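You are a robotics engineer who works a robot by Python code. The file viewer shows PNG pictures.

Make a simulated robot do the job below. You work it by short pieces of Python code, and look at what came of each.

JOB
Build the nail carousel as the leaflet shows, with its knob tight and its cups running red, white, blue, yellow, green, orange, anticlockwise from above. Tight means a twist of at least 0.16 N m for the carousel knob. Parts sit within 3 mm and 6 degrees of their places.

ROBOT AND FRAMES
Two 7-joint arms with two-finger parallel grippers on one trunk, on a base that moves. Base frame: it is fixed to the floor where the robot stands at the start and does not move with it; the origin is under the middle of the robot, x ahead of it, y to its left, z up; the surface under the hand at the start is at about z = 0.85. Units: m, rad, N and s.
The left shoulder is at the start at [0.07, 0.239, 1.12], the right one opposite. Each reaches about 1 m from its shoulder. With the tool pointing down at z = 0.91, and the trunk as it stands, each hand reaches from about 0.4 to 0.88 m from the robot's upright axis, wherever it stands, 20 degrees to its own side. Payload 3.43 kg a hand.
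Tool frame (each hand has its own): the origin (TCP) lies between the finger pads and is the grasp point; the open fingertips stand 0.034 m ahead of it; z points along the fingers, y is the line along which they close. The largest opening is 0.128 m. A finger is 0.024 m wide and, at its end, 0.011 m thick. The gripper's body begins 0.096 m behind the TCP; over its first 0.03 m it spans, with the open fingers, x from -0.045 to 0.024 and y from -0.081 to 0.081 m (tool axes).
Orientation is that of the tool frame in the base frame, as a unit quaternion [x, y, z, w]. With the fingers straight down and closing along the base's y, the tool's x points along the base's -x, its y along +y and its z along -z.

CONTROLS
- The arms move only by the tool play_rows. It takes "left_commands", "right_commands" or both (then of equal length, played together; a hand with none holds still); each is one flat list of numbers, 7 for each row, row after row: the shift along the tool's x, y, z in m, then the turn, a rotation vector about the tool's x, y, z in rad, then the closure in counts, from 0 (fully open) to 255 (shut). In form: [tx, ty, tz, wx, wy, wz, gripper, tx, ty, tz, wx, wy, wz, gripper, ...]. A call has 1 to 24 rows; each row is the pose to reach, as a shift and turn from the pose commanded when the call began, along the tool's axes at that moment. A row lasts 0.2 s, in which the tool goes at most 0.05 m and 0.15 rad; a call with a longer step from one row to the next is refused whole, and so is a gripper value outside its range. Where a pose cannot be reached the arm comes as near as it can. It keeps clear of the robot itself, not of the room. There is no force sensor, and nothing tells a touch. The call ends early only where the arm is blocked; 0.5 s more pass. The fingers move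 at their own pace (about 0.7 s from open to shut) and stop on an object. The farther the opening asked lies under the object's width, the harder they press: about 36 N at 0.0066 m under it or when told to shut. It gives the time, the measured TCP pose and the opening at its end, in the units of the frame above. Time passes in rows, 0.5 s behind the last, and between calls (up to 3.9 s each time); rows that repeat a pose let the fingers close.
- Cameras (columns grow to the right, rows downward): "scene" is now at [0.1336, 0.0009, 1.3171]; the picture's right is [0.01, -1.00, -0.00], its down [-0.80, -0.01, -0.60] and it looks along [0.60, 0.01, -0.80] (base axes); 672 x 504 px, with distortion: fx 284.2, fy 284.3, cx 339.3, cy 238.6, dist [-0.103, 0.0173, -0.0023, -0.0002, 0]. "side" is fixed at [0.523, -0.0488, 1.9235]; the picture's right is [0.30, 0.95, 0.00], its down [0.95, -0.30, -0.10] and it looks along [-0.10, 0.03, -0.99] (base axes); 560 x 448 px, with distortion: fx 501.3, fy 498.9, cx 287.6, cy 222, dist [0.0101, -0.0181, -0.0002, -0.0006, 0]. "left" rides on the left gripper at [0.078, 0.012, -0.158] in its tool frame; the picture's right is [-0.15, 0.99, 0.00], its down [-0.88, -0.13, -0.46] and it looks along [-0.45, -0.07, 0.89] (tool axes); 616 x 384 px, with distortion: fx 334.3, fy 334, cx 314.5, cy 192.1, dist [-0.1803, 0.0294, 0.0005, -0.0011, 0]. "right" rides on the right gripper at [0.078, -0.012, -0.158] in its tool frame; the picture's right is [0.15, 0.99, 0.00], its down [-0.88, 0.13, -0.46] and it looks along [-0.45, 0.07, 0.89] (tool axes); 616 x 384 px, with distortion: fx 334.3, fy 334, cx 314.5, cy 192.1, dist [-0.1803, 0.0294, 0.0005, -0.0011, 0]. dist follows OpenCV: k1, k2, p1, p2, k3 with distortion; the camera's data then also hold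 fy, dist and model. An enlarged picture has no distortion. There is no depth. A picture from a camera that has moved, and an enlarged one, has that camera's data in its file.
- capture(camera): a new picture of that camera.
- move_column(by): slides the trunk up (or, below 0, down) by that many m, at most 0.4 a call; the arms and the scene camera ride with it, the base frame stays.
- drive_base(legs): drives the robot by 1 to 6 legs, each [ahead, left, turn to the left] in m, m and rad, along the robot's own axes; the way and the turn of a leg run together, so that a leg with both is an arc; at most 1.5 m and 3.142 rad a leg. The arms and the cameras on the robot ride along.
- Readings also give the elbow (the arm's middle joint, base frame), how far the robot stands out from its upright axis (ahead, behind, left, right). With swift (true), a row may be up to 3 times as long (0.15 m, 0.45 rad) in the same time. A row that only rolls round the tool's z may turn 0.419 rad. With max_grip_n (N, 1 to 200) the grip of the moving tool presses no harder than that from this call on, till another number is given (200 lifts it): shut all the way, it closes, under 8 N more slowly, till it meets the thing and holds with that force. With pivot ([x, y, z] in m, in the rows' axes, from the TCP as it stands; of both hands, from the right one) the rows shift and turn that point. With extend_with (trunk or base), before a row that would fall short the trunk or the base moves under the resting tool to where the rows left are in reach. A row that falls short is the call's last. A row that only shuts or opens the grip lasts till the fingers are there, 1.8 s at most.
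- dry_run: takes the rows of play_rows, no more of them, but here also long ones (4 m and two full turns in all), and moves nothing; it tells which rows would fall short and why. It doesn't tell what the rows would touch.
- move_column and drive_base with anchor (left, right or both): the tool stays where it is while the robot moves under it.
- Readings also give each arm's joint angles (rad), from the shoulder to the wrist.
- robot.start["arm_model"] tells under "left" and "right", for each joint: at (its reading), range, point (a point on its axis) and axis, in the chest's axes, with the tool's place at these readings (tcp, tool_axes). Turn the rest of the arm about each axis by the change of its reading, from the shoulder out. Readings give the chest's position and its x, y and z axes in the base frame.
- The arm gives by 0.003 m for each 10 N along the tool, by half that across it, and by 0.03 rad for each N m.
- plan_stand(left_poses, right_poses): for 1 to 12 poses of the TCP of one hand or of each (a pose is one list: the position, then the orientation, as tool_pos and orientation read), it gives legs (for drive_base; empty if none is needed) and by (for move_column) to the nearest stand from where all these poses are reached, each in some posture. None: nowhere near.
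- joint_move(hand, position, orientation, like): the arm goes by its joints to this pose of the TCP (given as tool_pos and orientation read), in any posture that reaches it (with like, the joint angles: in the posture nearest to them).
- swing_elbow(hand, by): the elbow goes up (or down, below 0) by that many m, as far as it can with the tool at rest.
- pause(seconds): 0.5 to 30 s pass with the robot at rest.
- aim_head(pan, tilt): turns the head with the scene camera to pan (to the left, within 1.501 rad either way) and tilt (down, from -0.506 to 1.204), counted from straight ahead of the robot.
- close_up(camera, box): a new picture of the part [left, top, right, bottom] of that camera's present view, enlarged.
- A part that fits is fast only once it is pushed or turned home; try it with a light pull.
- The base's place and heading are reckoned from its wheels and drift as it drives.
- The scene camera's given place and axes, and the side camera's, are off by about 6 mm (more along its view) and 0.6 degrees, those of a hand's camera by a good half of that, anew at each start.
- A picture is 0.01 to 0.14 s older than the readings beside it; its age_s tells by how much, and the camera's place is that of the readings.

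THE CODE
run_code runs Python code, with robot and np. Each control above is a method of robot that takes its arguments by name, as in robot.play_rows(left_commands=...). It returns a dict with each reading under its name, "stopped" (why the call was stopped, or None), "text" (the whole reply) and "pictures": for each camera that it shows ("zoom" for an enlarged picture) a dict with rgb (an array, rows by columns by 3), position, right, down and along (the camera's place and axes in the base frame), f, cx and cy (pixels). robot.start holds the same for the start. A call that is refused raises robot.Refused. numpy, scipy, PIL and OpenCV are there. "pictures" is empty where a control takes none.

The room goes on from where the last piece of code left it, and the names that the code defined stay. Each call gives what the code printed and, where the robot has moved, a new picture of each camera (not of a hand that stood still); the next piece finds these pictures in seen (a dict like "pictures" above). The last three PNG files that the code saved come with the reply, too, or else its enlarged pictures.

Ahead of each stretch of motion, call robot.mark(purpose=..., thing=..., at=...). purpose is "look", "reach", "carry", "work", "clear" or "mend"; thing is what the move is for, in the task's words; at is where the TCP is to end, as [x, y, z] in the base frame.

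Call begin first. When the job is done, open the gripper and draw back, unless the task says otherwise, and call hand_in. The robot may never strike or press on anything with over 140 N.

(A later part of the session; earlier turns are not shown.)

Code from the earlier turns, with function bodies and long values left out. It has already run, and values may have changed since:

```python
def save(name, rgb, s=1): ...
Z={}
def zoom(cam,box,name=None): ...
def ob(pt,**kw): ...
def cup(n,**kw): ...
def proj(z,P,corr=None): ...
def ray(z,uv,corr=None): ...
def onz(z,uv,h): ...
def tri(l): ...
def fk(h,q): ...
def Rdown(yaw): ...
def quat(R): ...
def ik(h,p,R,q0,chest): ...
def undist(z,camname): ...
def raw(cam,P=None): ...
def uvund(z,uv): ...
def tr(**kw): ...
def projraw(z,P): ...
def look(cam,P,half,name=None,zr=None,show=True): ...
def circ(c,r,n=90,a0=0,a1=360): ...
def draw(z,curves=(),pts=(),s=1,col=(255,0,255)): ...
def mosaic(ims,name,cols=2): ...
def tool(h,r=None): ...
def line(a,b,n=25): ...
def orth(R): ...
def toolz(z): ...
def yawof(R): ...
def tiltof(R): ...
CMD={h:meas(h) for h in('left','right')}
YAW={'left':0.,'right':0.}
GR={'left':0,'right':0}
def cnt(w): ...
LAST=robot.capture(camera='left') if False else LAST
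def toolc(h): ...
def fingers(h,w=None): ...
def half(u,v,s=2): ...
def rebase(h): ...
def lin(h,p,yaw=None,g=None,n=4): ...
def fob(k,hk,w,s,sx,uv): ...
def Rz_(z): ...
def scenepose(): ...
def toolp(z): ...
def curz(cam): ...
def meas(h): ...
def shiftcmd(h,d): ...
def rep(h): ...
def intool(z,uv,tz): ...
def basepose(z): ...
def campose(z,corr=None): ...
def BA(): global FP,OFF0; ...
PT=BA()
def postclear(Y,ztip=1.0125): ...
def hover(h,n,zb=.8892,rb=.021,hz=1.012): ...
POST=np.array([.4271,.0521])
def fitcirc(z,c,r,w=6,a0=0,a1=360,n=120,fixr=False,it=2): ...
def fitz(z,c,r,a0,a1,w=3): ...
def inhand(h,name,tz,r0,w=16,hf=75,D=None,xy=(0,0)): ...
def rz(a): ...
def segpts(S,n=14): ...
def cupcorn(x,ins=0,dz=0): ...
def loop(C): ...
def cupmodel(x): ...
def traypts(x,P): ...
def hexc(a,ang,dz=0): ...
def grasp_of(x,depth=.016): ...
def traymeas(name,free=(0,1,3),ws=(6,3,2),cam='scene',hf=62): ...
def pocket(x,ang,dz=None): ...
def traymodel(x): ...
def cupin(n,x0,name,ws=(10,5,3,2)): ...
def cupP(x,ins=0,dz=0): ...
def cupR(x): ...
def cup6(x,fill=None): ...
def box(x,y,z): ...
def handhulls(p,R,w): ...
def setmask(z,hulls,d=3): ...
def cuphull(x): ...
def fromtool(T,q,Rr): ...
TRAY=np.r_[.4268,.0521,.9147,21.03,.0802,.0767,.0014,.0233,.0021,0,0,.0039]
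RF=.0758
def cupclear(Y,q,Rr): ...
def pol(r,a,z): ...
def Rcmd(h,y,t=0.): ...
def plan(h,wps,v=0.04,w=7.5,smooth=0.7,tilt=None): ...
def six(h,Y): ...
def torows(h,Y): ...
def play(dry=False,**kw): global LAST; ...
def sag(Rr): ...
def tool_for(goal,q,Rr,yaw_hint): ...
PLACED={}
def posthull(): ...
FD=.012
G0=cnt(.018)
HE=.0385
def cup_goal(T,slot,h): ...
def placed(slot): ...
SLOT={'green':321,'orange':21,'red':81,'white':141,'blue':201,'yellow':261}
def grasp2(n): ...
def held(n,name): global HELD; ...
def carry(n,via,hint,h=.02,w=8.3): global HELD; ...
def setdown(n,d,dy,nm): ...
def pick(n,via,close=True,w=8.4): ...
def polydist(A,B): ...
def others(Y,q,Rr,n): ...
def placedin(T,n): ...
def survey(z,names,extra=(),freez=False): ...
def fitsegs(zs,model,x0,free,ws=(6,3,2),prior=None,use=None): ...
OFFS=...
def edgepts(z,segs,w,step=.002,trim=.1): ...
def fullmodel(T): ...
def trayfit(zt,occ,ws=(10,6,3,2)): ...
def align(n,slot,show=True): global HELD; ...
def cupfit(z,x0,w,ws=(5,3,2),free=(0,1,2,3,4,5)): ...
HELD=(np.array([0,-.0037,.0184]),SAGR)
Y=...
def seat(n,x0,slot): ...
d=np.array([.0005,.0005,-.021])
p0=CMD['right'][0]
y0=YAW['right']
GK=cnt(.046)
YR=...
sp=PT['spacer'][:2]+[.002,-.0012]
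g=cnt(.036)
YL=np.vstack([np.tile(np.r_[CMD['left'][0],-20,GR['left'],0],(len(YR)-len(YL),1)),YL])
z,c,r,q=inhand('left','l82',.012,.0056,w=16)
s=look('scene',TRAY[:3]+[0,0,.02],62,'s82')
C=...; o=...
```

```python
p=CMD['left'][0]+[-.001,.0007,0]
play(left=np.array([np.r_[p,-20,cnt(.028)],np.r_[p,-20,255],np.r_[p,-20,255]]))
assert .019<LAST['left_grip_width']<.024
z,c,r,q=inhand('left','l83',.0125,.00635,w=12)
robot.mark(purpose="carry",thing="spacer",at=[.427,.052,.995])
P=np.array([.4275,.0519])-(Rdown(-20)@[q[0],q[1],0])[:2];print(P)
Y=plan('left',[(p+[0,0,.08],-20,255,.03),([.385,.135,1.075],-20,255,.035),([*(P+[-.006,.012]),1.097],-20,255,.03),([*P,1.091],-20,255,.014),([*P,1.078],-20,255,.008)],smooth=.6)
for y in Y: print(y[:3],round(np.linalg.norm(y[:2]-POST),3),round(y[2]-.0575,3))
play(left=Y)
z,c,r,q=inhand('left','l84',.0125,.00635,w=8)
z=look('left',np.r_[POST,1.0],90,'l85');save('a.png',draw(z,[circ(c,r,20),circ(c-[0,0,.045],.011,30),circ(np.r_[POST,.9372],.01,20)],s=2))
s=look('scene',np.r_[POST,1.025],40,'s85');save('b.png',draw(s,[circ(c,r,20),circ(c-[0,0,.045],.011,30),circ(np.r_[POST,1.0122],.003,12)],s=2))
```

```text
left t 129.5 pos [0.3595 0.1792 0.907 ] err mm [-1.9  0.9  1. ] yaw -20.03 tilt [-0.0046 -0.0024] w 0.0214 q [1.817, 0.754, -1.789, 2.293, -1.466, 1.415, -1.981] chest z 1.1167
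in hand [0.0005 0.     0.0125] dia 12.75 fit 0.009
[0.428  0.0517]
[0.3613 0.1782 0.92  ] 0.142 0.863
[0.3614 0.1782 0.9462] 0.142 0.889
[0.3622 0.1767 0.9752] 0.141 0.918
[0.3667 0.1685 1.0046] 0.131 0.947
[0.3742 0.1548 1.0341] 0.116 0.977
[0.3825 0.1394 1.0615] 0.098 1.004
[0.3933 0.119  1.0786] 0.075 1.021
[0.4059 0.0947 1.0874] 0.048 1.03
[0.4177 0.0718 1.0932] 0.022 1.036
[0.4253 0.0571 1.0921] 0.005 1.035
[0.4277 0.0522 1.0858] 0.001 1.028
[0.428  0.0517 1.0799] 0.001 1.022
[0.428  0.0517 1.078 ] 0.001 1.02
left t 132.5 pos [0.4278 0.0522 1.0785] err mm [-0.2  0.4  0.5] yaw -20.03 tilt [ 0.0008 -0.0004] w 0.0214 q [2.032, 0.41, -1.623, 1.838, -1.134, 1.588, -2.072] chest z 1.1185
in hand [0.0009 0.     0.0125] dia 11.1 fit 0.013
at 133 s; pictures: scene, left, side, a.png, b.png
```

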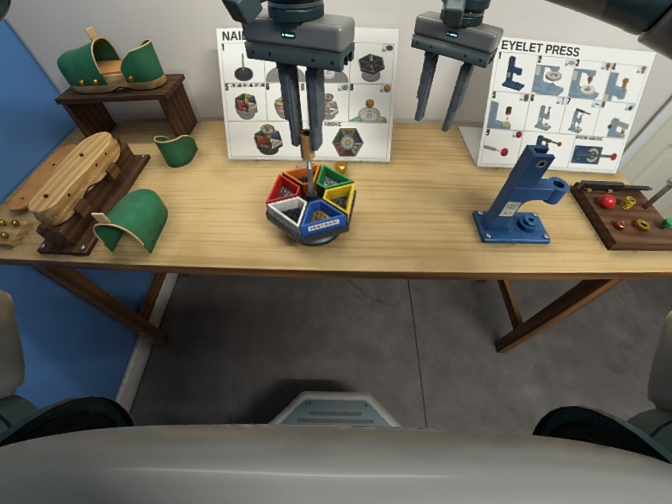

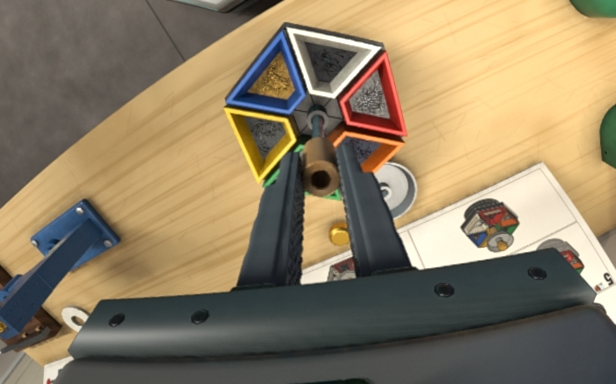

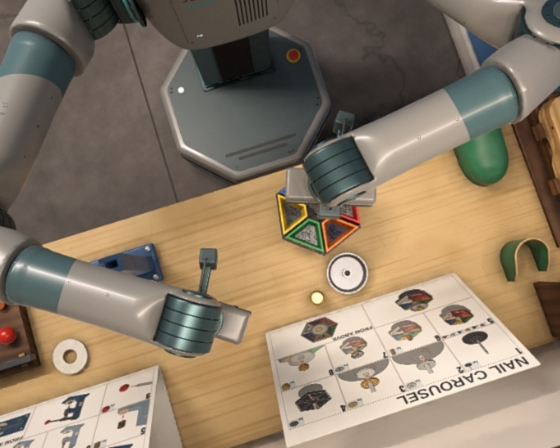

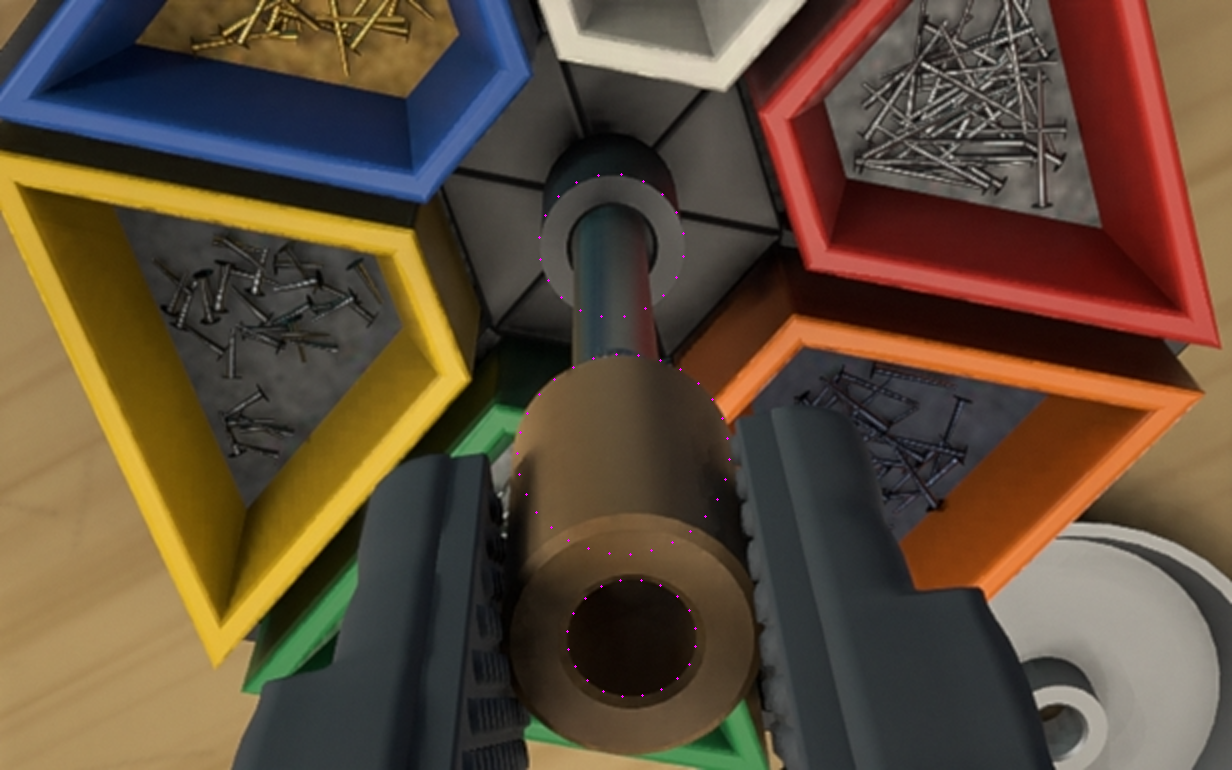

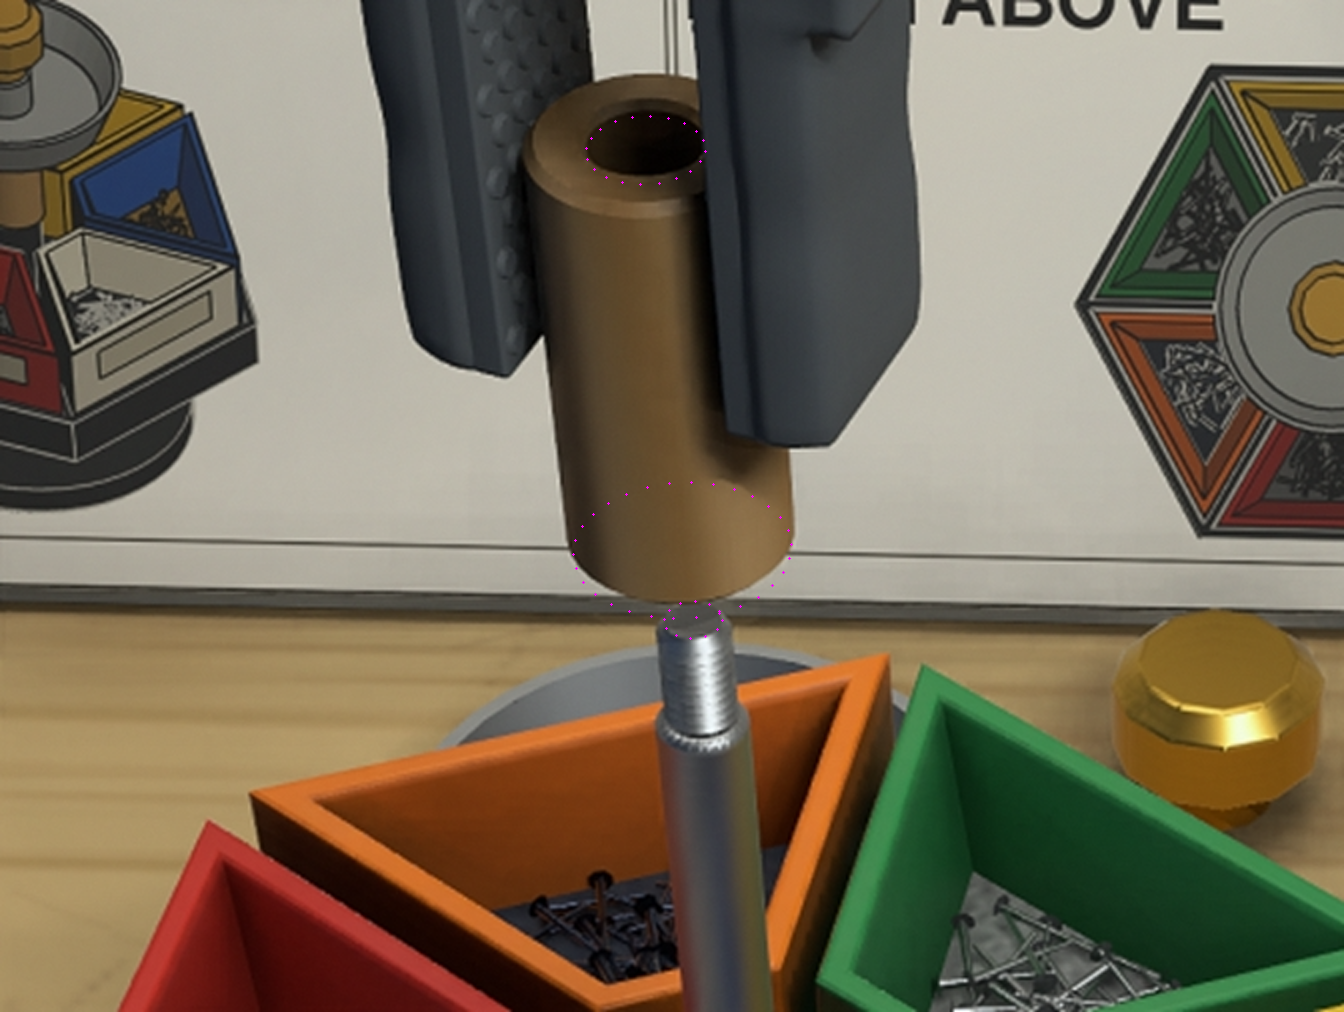

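```python
P=CMD['left'][0][:2]+[-.0001,-.0003]
Y=plan('left',[([*P,1.073],-20,255,.005),([*P,1.046],-20,255,.007),([*P,1.005],-20,255,.014),([*P,.9948],-20,255,.006)],smooth=.45)
play(left=Y)
z,c,r,q=inhand('left','l86',.0125,.0105,w=5);save('a.png',draw(z,s=1))
s=look('scene',np.r_[POST,.975],40,'s86');save('b.png',draw(s,[circ(np.r_[POST,.9372],.01,20),circ(np.r_[POST,.9822],.011,20)],s=2))
for k in('r62','rt65','rt68b'):
    z=Z[k];c,r,e=fitcirc(z,PT['dishhub'],.0092,6);print(k,c,r*2000,e)
```

```text
left t 135.1 pos [0.4273 0.0522 0.9966] err mm [-0.6  0.7  1.8] yaw -20.01 tilt [ 0.0026 -0.0019] w 0.0214 q [1.918, 0.421, -1.693, 1.936, -1.274, 1.478, -2.009] chest z 1.1207
in hand [0.0001 0.     0.0125] dia 21.74 fit 0.099
r62 [0.568  0.0752 0.8626] 20.15240329053885 0.02362307393106566
rt65 [0.5665 0.0738 0.8626] 15.3150027425695 0.41699561063862806
rt68b [0.5664 0.0726 0.8626] 15.398811691655073 0.41598417411546107
at 135 s; pictures: scene, left, side, a.png, b.png
```

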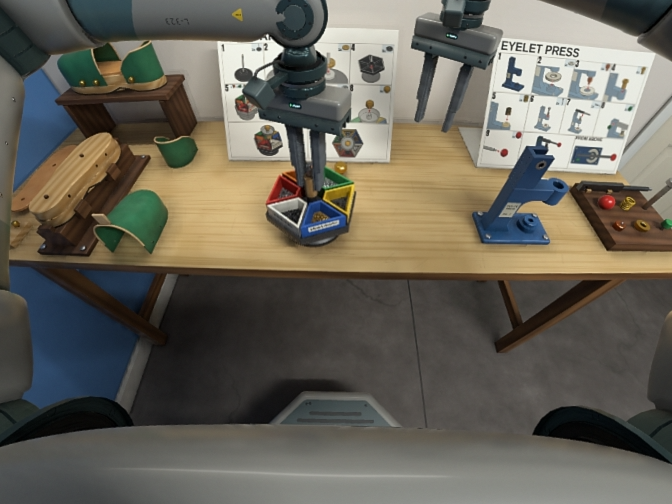

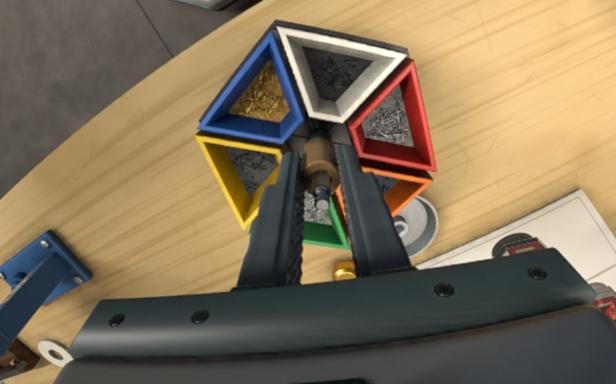

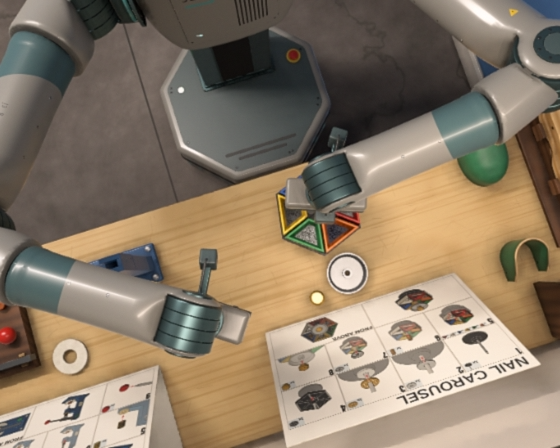

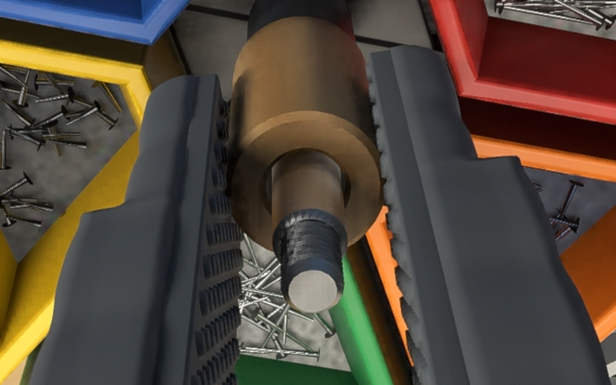

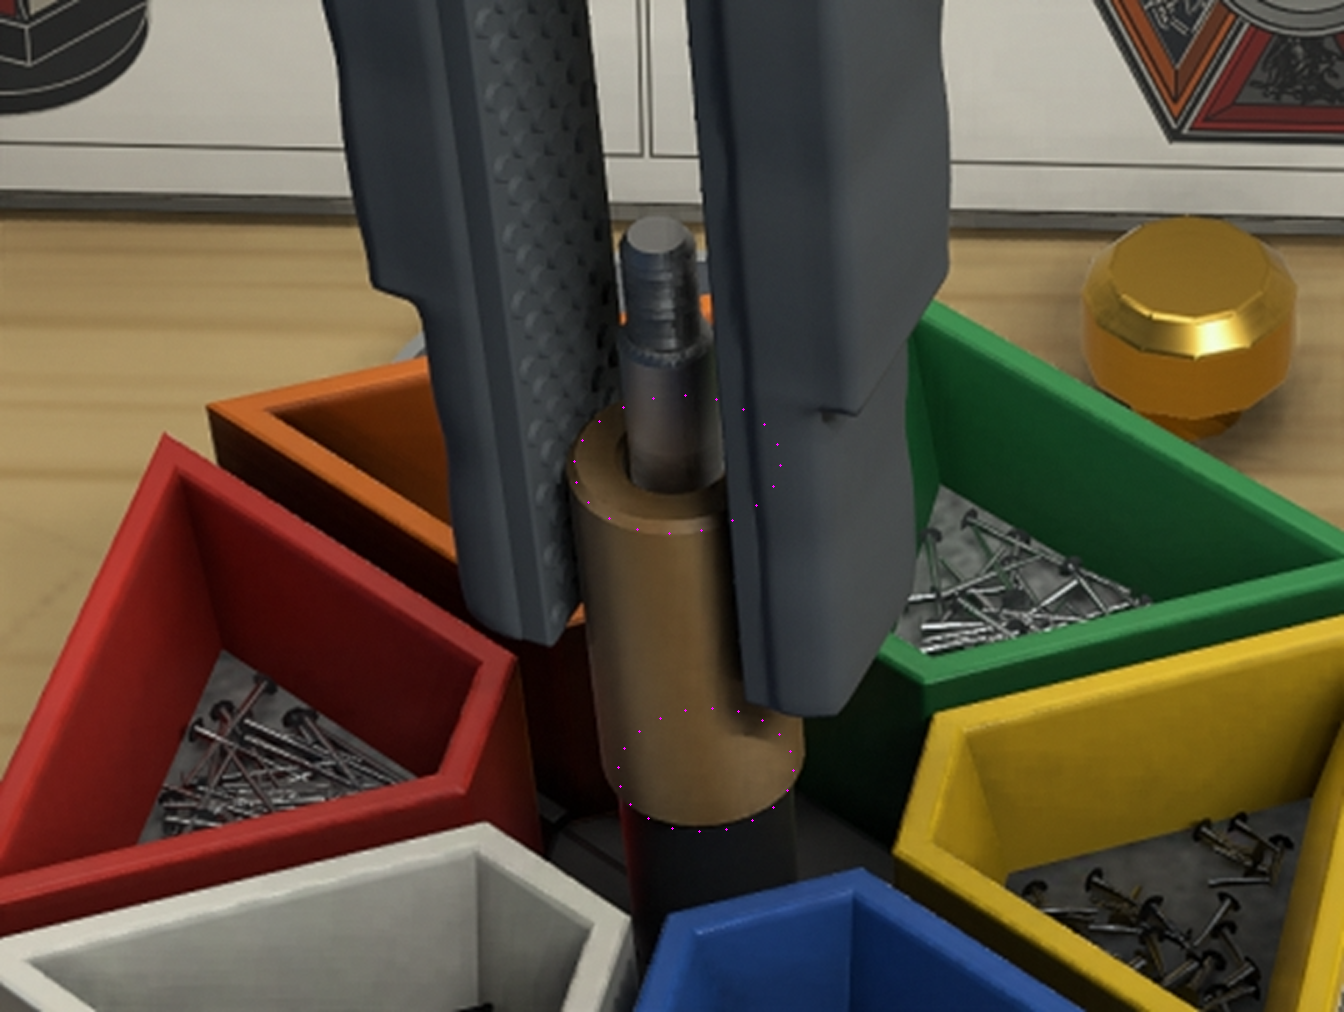

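```python
def circ3(zs,c,r,w=4,arcs=None):
    c=np.array(c,float)
    for it in range(3):
        L=[]
        for z in zs:
            a=arcs or (0,360);ci,ri,e=fitcirc(z,c,r,w if it==0 else 3,*a,it=1);L.append((z,proj(z,ci)));o=campose(z)[0];L[-1]+=(ri/np.linalg.norm(ci-o),e)
        c=tri([l[:2] for l in L]);rs=[l[2]*np.linalg.norm(c-campose(l[0])[0]) for l in L];r=np.median(rs)
    return c,np.array(rs)*2000,[round(l[3],2) for l in L]
print('hub',circ3([Z['r62'],Z['t2'],Z['l1'],Z['rt65']],[.5672,.0745,.864],.010))
print('rim',circ3([Z['r62'],Z['t2'],Z['s20'],Z['s34']],[.5672,.0745,.868],.0435,6))
print('floor',circ3([Z['r62'],Z['t2'],Z['s20'],Z['s34']],[.5672,.0745,.852],.0345,6))
c=np.array([.5672,.0745,0]);C=[circ(c+[0,0,.864],.01,24),circ(c+[0,0,.868],.0435,60),circ(c+[0,0,.852],.0345,50),circ(c+[0,0,.852],.01,24)]
mosaic([draw(Z['r62'],C),draw(Z['s34'],C),draw(Z['rt65'],C),draw(Z['l1'],C)],'a')
```

```text
hub (array([0.5678, 0.0747, 0.8643]), array([20.0295, 19.7335, 20.0358, 19.9873]), [np.float64(0.02), np.float64(0.06), np.float64(0.1), np.float64(0.06)])
rim (array([0.5674, 0.0745, 0.8654]), array([85.8666, 86.041 , 85.8533, 85.9141]), [np.float64(0.04), np.float64(0.04), np.float64(0.06), np.float64(0.08)])
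floor (array([0.5674, 0.0745, 0.8523]), array([68.9251, 69.1632, 68.9327, 68.9629]), [np.float64(0.03), np.float64(0.04), np.float64(0.14), np.float64(0.16)])
at 135 s; pictures: a.png
```

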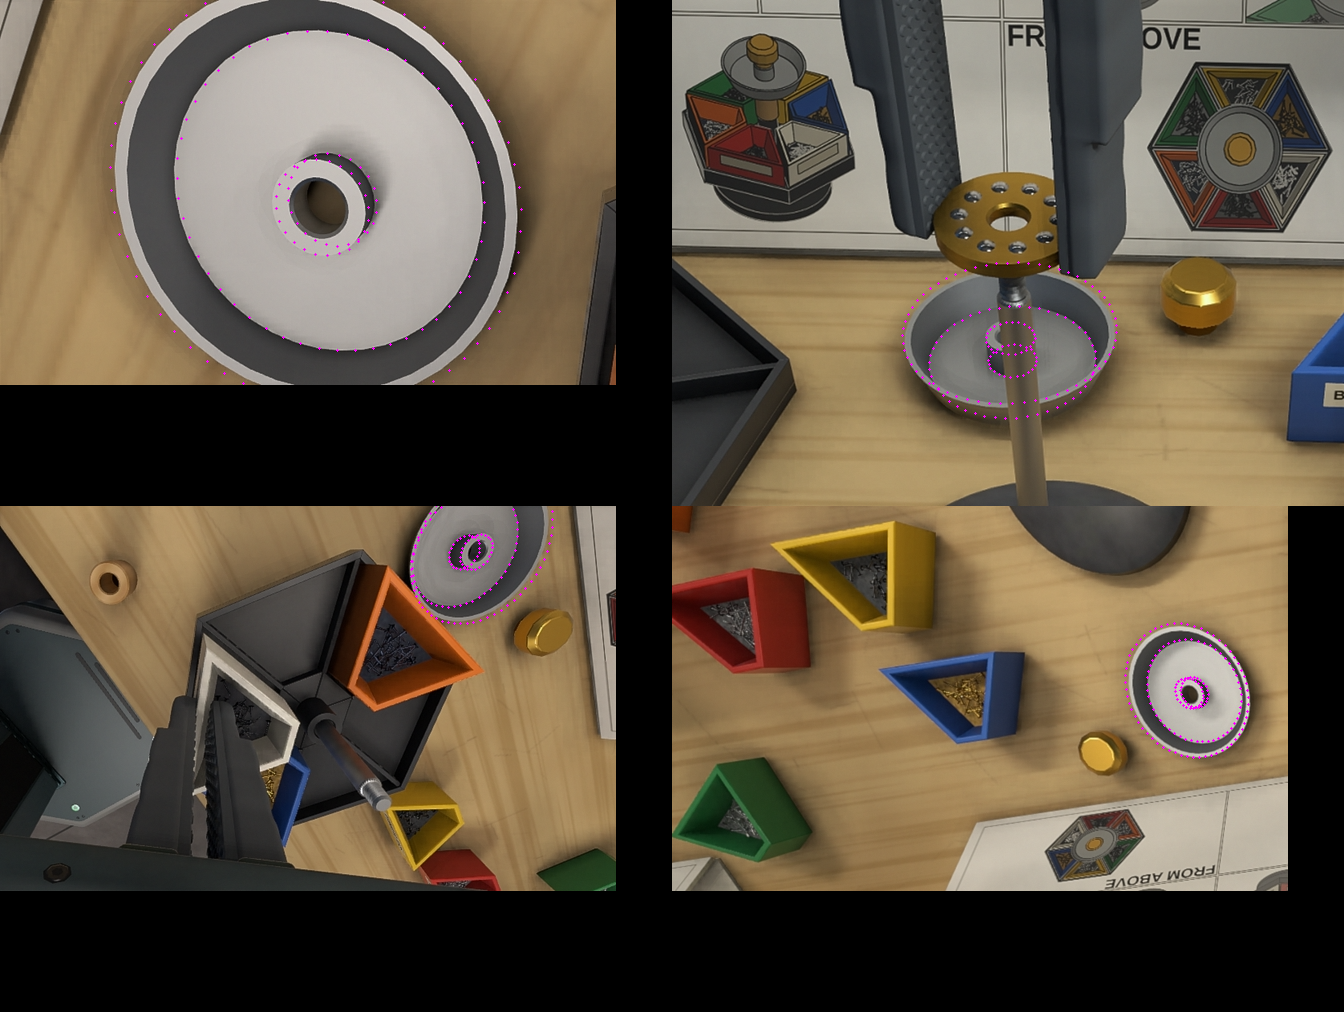

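```python
p0=CMD['left'][0];g=cnt(.04)
robot.mark(purpose="clear",thing="spacer",at=[.49,.035,1.025])
play(left=np.array([np.r_[p0,-20,g]]))
robot.mark(purpose="reach",thing="dish",at=[.5675,.0746,.889])
t=np.array([.5680,.0738]);g2=cnt(.031)
Y=plan('left',[(p0+[0,0,.018],-20,g,.018),([.49,.032,1.025],-20,g,.03),([*(t+[-.005,-.003]),.985],-20,g2,.035),([*t,.93],-20,g2,.03),([*t,.90],-20,g2,.018),([*t,.8885],-20,g2,.007)],smooth=.55)
print(Y[:,:3].round(3).tolist(),postclear(Y));assert postclear(Y)>.01
play(left=Y)
z,c,r,q=inhand('left','l87',.025,.010,w=18);save('a.png',draw(z,[circ(c,r,40)],s=1))
s=look('scene',np.r_[POST,.975],40,'s87');save('b.png',draw(s,[circ(np.r_[POST,.9372],.01,20),circ(np.r_[POST,.9822],.011,20)],s=1))
```

```text
left t 135.9 pos [0.4256 0.0529 0.9948] err mm [-2.3  1.5 -0. ] yaw -19.98 tilt [ 0.0025 -0.0006] w 0.0407 q [1.916, 0.422, -1.695, 1.941, -1.276, 1.477, -2.005] chest z 1.12
[[0.429, 0.051, 1.003], [0.44, 0.048, 1.014], [0.465, 0.04, 1.02], [0.492, 0.037, 1.02], [0.518, 0.047, 1.009], [0.544, 0.061, 0.994], [0.561, 0.07, 0.974], [0.566, 0.073, 0.948], [0.568, 0.074, 0.924], [0.568, 0.074, 0.907], [0.568, 0.074, 0.896], [0.568, 0.074, 0.89], [0.568, 0.074, 0.888]] 0.0148
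left t 138.9 pos [0.5672 0.0748 0.8874] err mm [-0.8  1.  -1.1] yaw -20.08 tilt [-0.0006  0.0012] w 0.0317 q [1.719, 0.36, -1.785, 1.501, -1.424, 1.417, -2.375] chest z 1.1183
in hand [-0.0012  0.0003  0.025 ] dia 20.25 fit 0.009
at 139 s; pictures: scene, left, side, a.png, b.png
```

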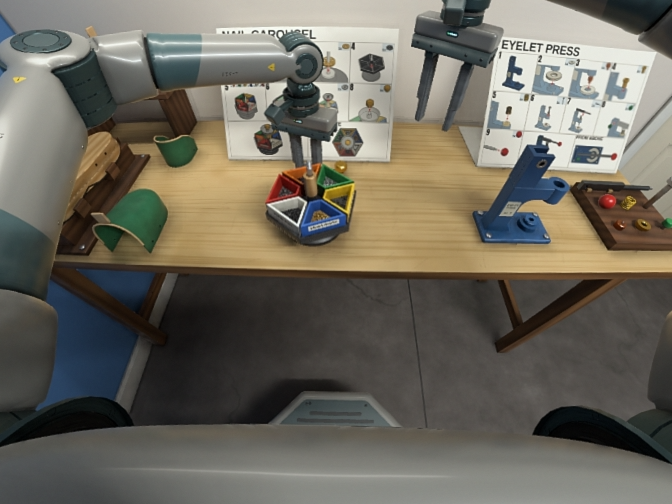

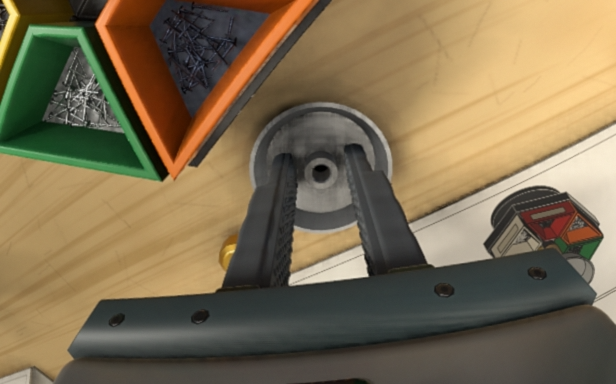

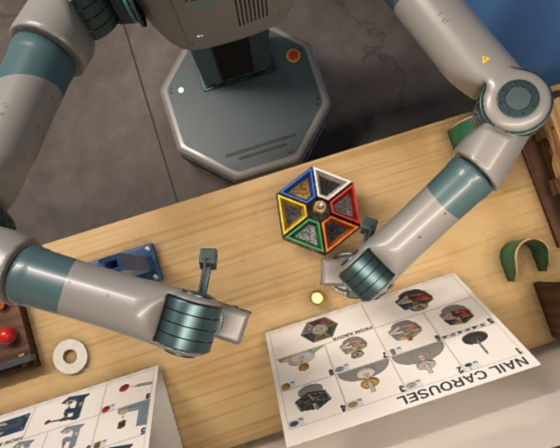

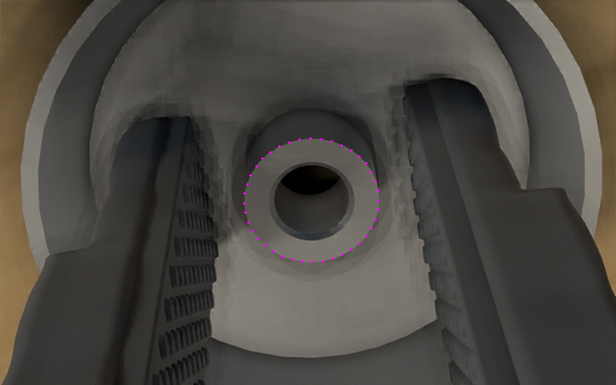

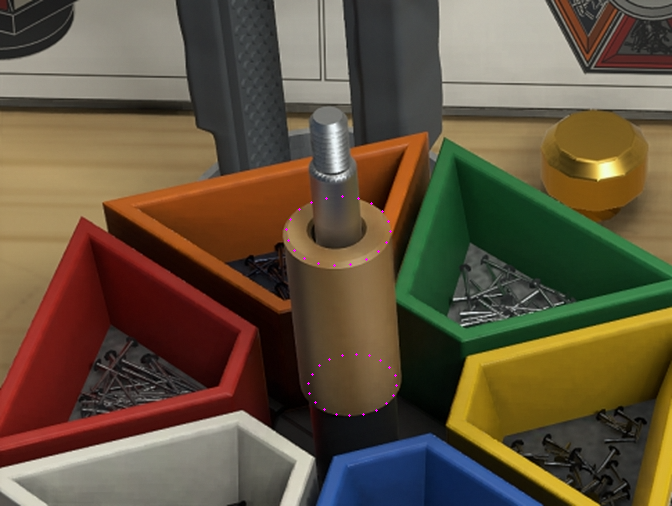

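```python
p=CMD['left'][0]+[0,0,.001]
play(left=np.array([np.r_[p,-20,cnt(.026)],np.r_[p,-20,255],np.r_[p,-20,255]]))
assert .016<LAST['left_grip_width']<.021
z,c,r,q=inhand('left','l88',.024,.010,w=10,D=.02003)
robot.mark(purpose="carry",thing="dish",at=[.427,.052,1.021])
P=np.array([.4274,.0517])-(Rdown(-20)@[q[0],q[1],0])[:2];print(P)
Y=plan('left',[(p+[.003,0,.04],-20,255,.018),(p+[.003,0,.10],-20,255,.03),([.535,.068,1.055],-20,255,.035),([*(P+[.025,.004]),1.079],-20,255,.035),([*P,1.073],-20,255,.016),([*P,1.0595],-20,255,.008)],smooth=.6)
for y in Y: print(y[:3],round(np.linalg.norm(y[:2]-POST),3),round(y[2]-.04,3))
play(left=Y)
z,c,r,q=inhand('left','l89',.024,.010,w=8,D=.02003)
zt=look('left',np.r_[POST,.97],200,'l90');T=meas('left');dishh=np.vstack([circ(c+[0,0,.001],.044,24),circ(c-[0,0,.015],.037,24)])
t,_=trayfit(zt,handhulls(*T,.02)+[dishh]);print('dish-tray',(c-t[:3])[:2]*1e3)
save('a.png',draw(zt,segpts(fullmodel(t)[30:],8)+[circ(c,.01,20),circ(c+[0,0,.001],.043,40)],s=2))
s=look('scene',np.r_[POST,1.01],45,'s90');cr,rr,e=fitcirc(s,c+[0,0,.001],.043,6);cs,rs,e2=fitcirc(s,np.r_[POST,.9372],.012,4,110,250,fixr=True);print('scene rim',cr,rr,e,'spacer foot',cs,e2)
save('b.png',draw(s,[circ(cr,rr,40),line(np.r_[POST,.94],np.r_[POST,1.05],40)],s=2))
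```

```text
left t 140.0 pos [0.5677 0.0741 0.8883] err mm [-0.3  0.3 -1.2] yaw -20.0 tilt [-0.0018  0.0007] w 0.0185 q [1.719, 0.358, -1.785, 1.499, -1.421, 1.421, -2.377] chest z 1.1183
in hand [-0.0004 -0.      0.024 ] dia 20.1 fit 0.04
 by size [-0.0001 -0.      0.0234]
[0.4273 0.0517]
[0.5686 0.0738 0.8981] 0.143 0.858
[0.5698 0.0738 0.9142] 0.144 0.874
[0.5707 0.0738 0.9352] 0.145 0.895
[0.5707 0.0738 0.9624] 0.145 0.922
[0.5663 0.073  0.9919] 0.141 0.952
[0.553  0.0709 1.0216] 0.127 0.982
[0.5336 0.0679 1.0478] 0.108 1.008
[0.5056 0.0636 1.063 ] 0.079 1.023
[0.4741 0.059  1.0723] 0.047 1.032
[0.4488 0.0552 1.0763] 0.022 1.036
[0.4337 0.0528 1.0735] 0.007 1.034
[0.4279 0.0518 1.0674] 0.001 1.027
[0.4273 0.0517 1.0615] 0.0 1.021
[0.4273 0.0517 1.0595] 0.0 1.02
left t 143.2 pos [0.4264 0.0519 1.0591] err mm [-0.9  0.1 -0.4] yaw -19.96 tilt [-0.0036  0.0015] w 0.0185 q [2.012, 0.414, -1.648, 1.868, -1.157, 1.555, -2.056] chest z 1.1193
in hand [-0.0004 -0.      0.024 ] dia 20.06 fit 0.031
 by size [-0.0003 -0.      0.0237]
tray+cups [ 0.4274  0.0515  0.9136 20.7269] 0.23 621
tray only [ 0.4272  0.0517  0.9136 20.5835] 0.0 26
dish-tray [-0.8357  0.2784]
scene rim [0.4269 0.0525 1.0365] 0.04297848708537115 0.043091941782934934 spacer foot [0.4296 0.0526 0.9372] 0.043353615493124664
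at 143 s; pictures: scene, left, side, a.png, b.png
```

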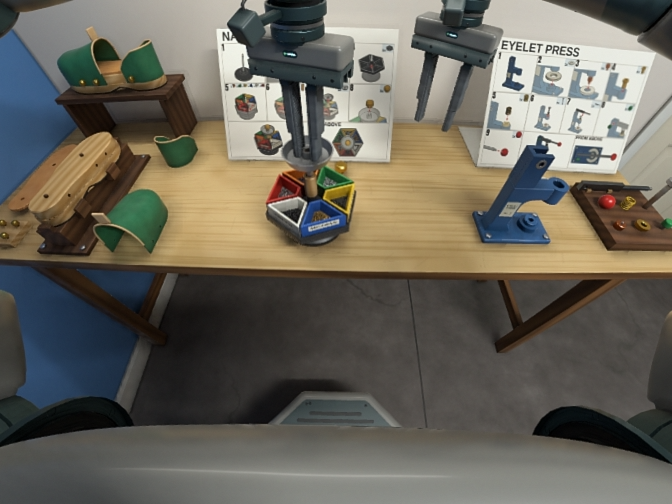

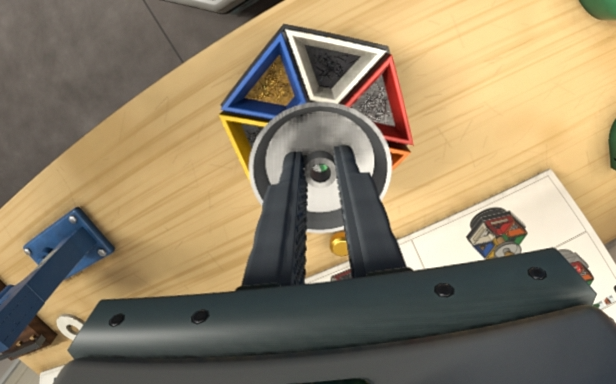

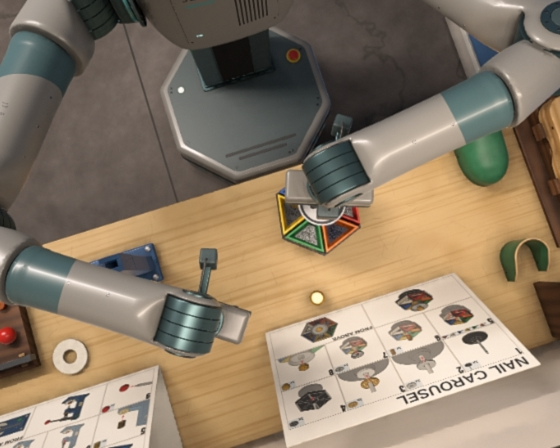

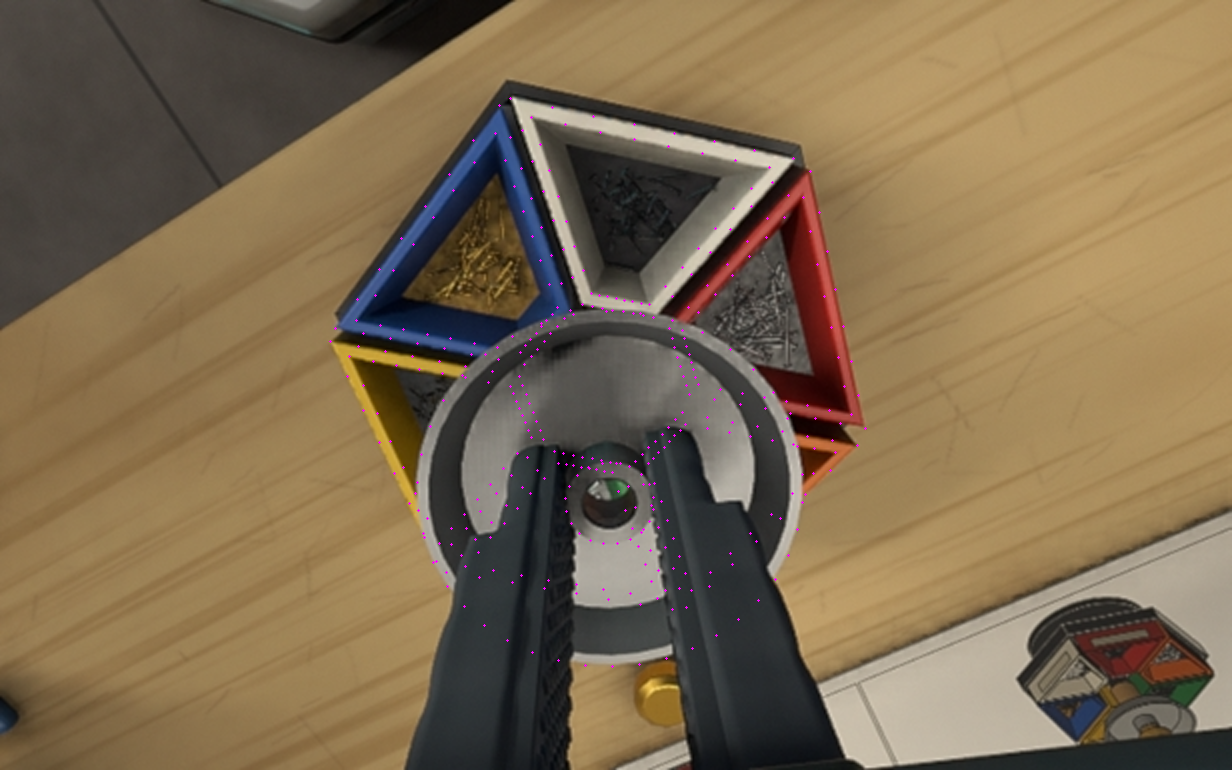

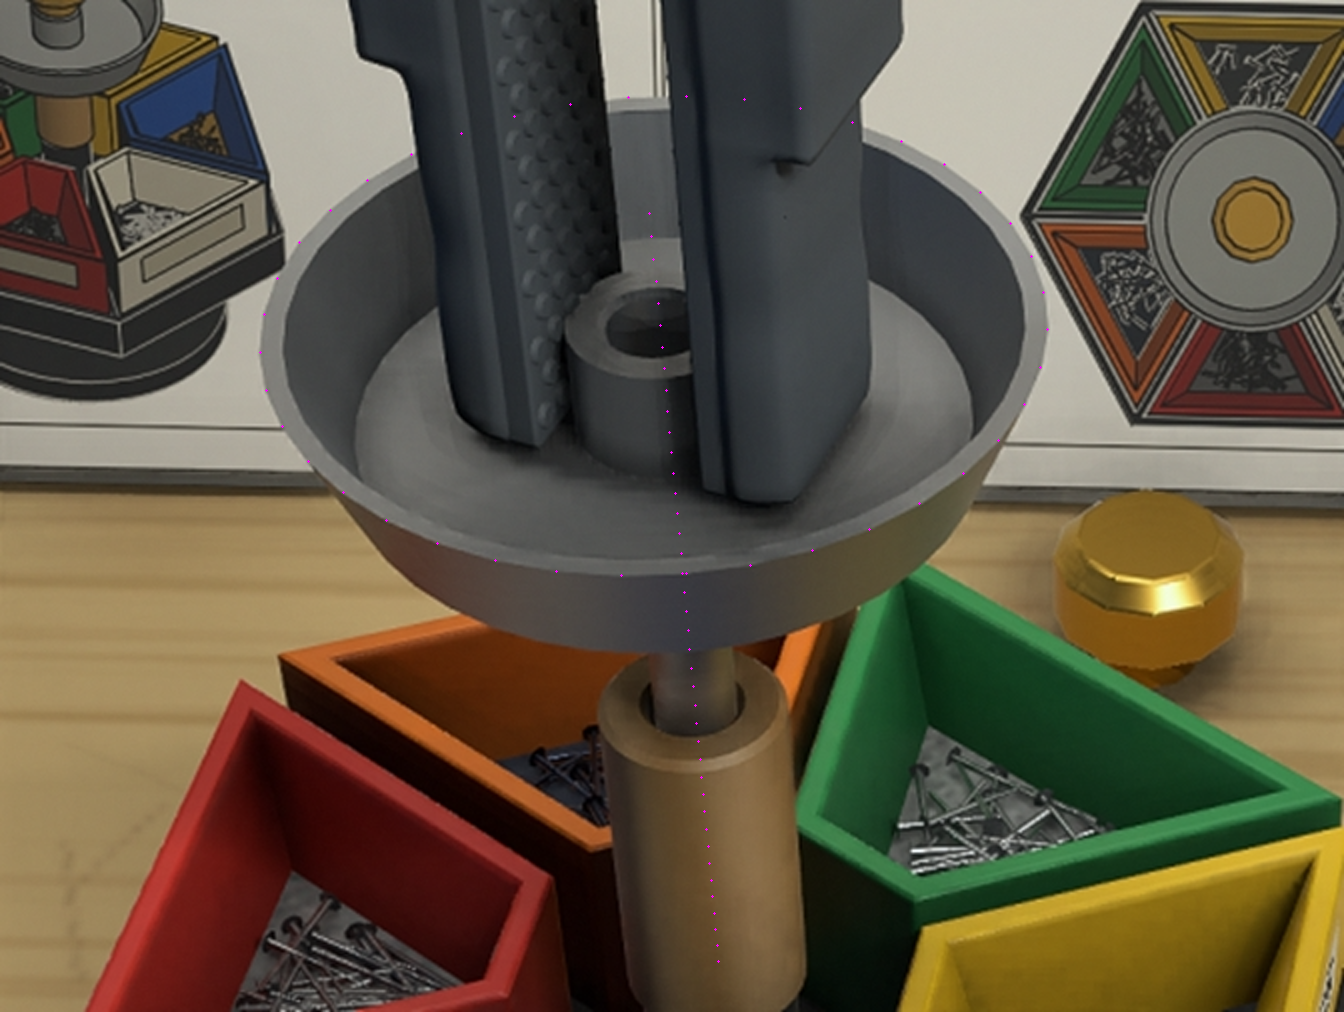

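```python
P=CMD['left'][0][:2]+[.0005,-.0003]
Y=plan('left',[([*P,1.055],-20,255,.005),([*P,1.0215],-20,255,.0065)],smooth=.45)
play(left=Y)
z,c,r,q=inhand('left','l91',.024,.010,w=6,D=.02003);save('a.png',draw(z,s=2))
s=look('scene',np.r_[POST,.99],40,'s91');save('b.png',draw(s,[circ(np.r_[POST,.9982],.043,50)],s=2))
```

```text
left t 145.2 pos [0.4266 0.0526 1.0213] err mm [-1.2  1.1 -0.2] yaw -19.93 tilt [-0.0003  0.0019] w 0.0185 q [1.958, 0.417, -1.672, 1.909, -1.223, 1.511, -2.026] chest z 1.1193
in hand [-0.0004 -0.      0.024 ] dia 20.05 fit 0.054
 by size [-0.0003 -0.      0.0238]
at 145 s; pictures: scene, left, side, a.png, b.png
```

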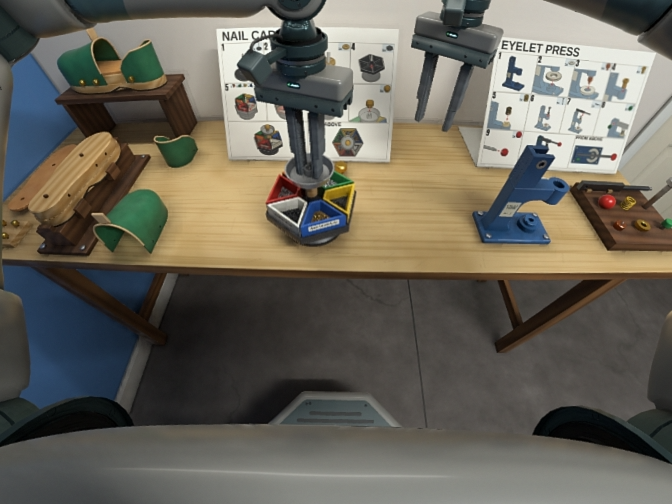

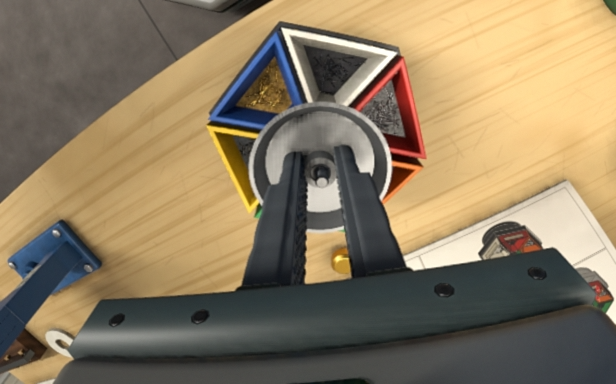

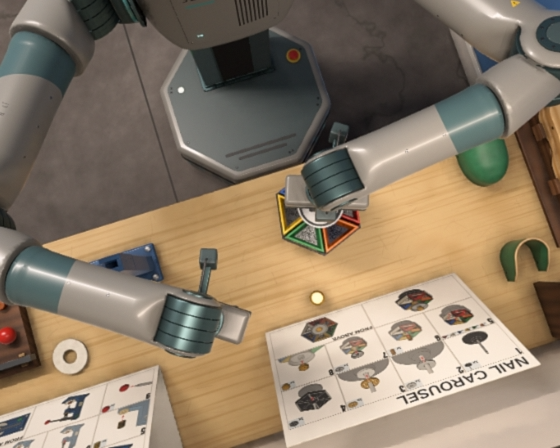

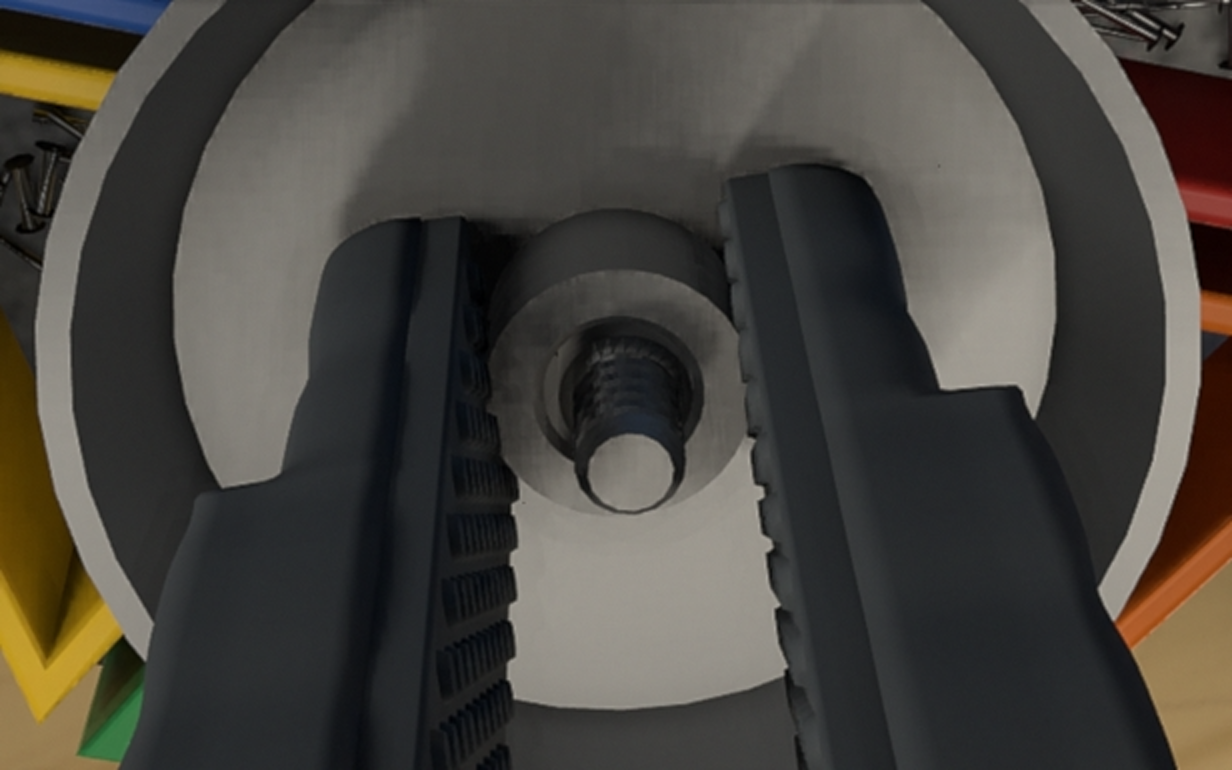

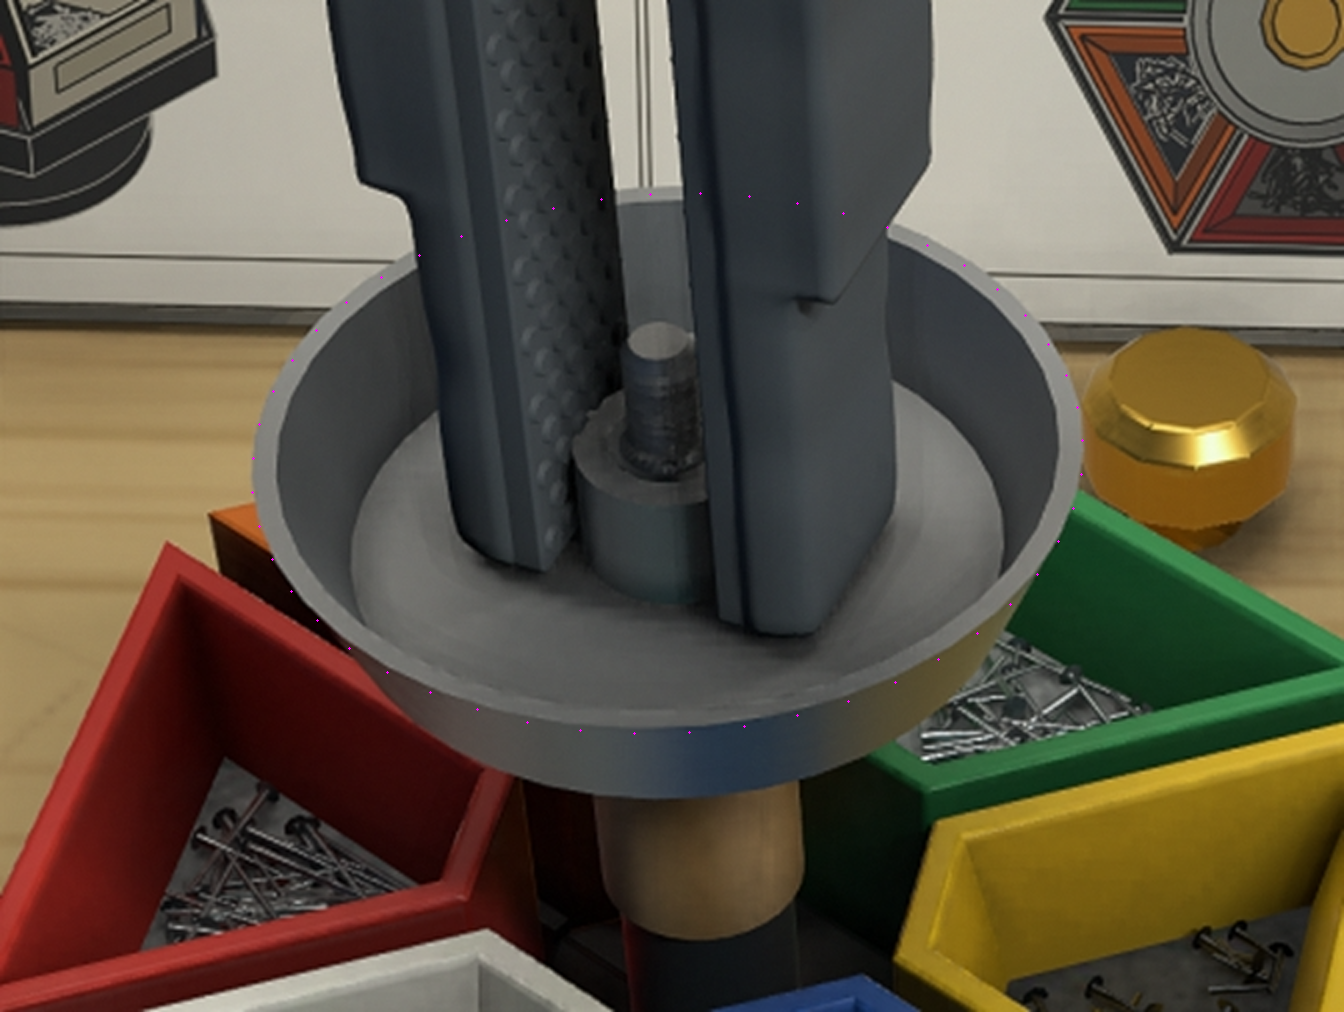

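```python
def ring(x,r,dz): return np.array([x[:3]+[r*np.cos(a),r*np.sin(a),dz] for a in np.radians(x[3]+15+30*np.arange(12))])
def knobmodel(x): return loop(ring(x,x[4],0))+loop(ring(x,x[5],-x[6]))+loop(ring(x,x[5],-x[7]))
z=Z['r71'];K=PT['knob'].copy()
V=[(440,302),(497,226),(586,197),(692,210),(784,270),(836,357),(835,445),(783,515),(688,548),(585,536),(492,478),(440,375)]
W=np.array([onz(z,half(*v),.8705) for v in V]);c=W.mean(0);dd=W-c;print(c,np.linalg.norm(dd[:,:2],axis=1),np.degrees(np.arctan2(dd[:,1],dd[:,0]))%30)
ang=(np.median(np.degrees(np.arctan2(dd[:,1],dd[:,0]))%30)-15)%30
x0=np.r_[c[:2],.8745,ang,.012,.0162,.004,.017]
zr=look('right',K,52,'r92');zs=look('scene',K,30,'s92');zt=look('side',K,40,'t92')
mosaic([draw(zz,segpts(knobmodel(x0),4),s=1) for zz in(z,zr,zs,Z['r66'])],'a')
save('b.png',draw(Z['s50'],s=2)[250:550,0:300].repeat(2,0).repeat(2,1))
```

```text
[ 0.5967 -0.0021  0.8705] [0.0159 0.0158 0.0156 0.0157 0.0157 0.0159 0.0161 0.0162 0.0161 0.0163 0.0162 0.0157] [ 4.3035  2.7888  4.499   4.4752  3.8392  3.3285  4.1861  4.8256  3.6873  4.1844  3.673  28.2808]
at 145 s; pictures: a.png, b.png
```

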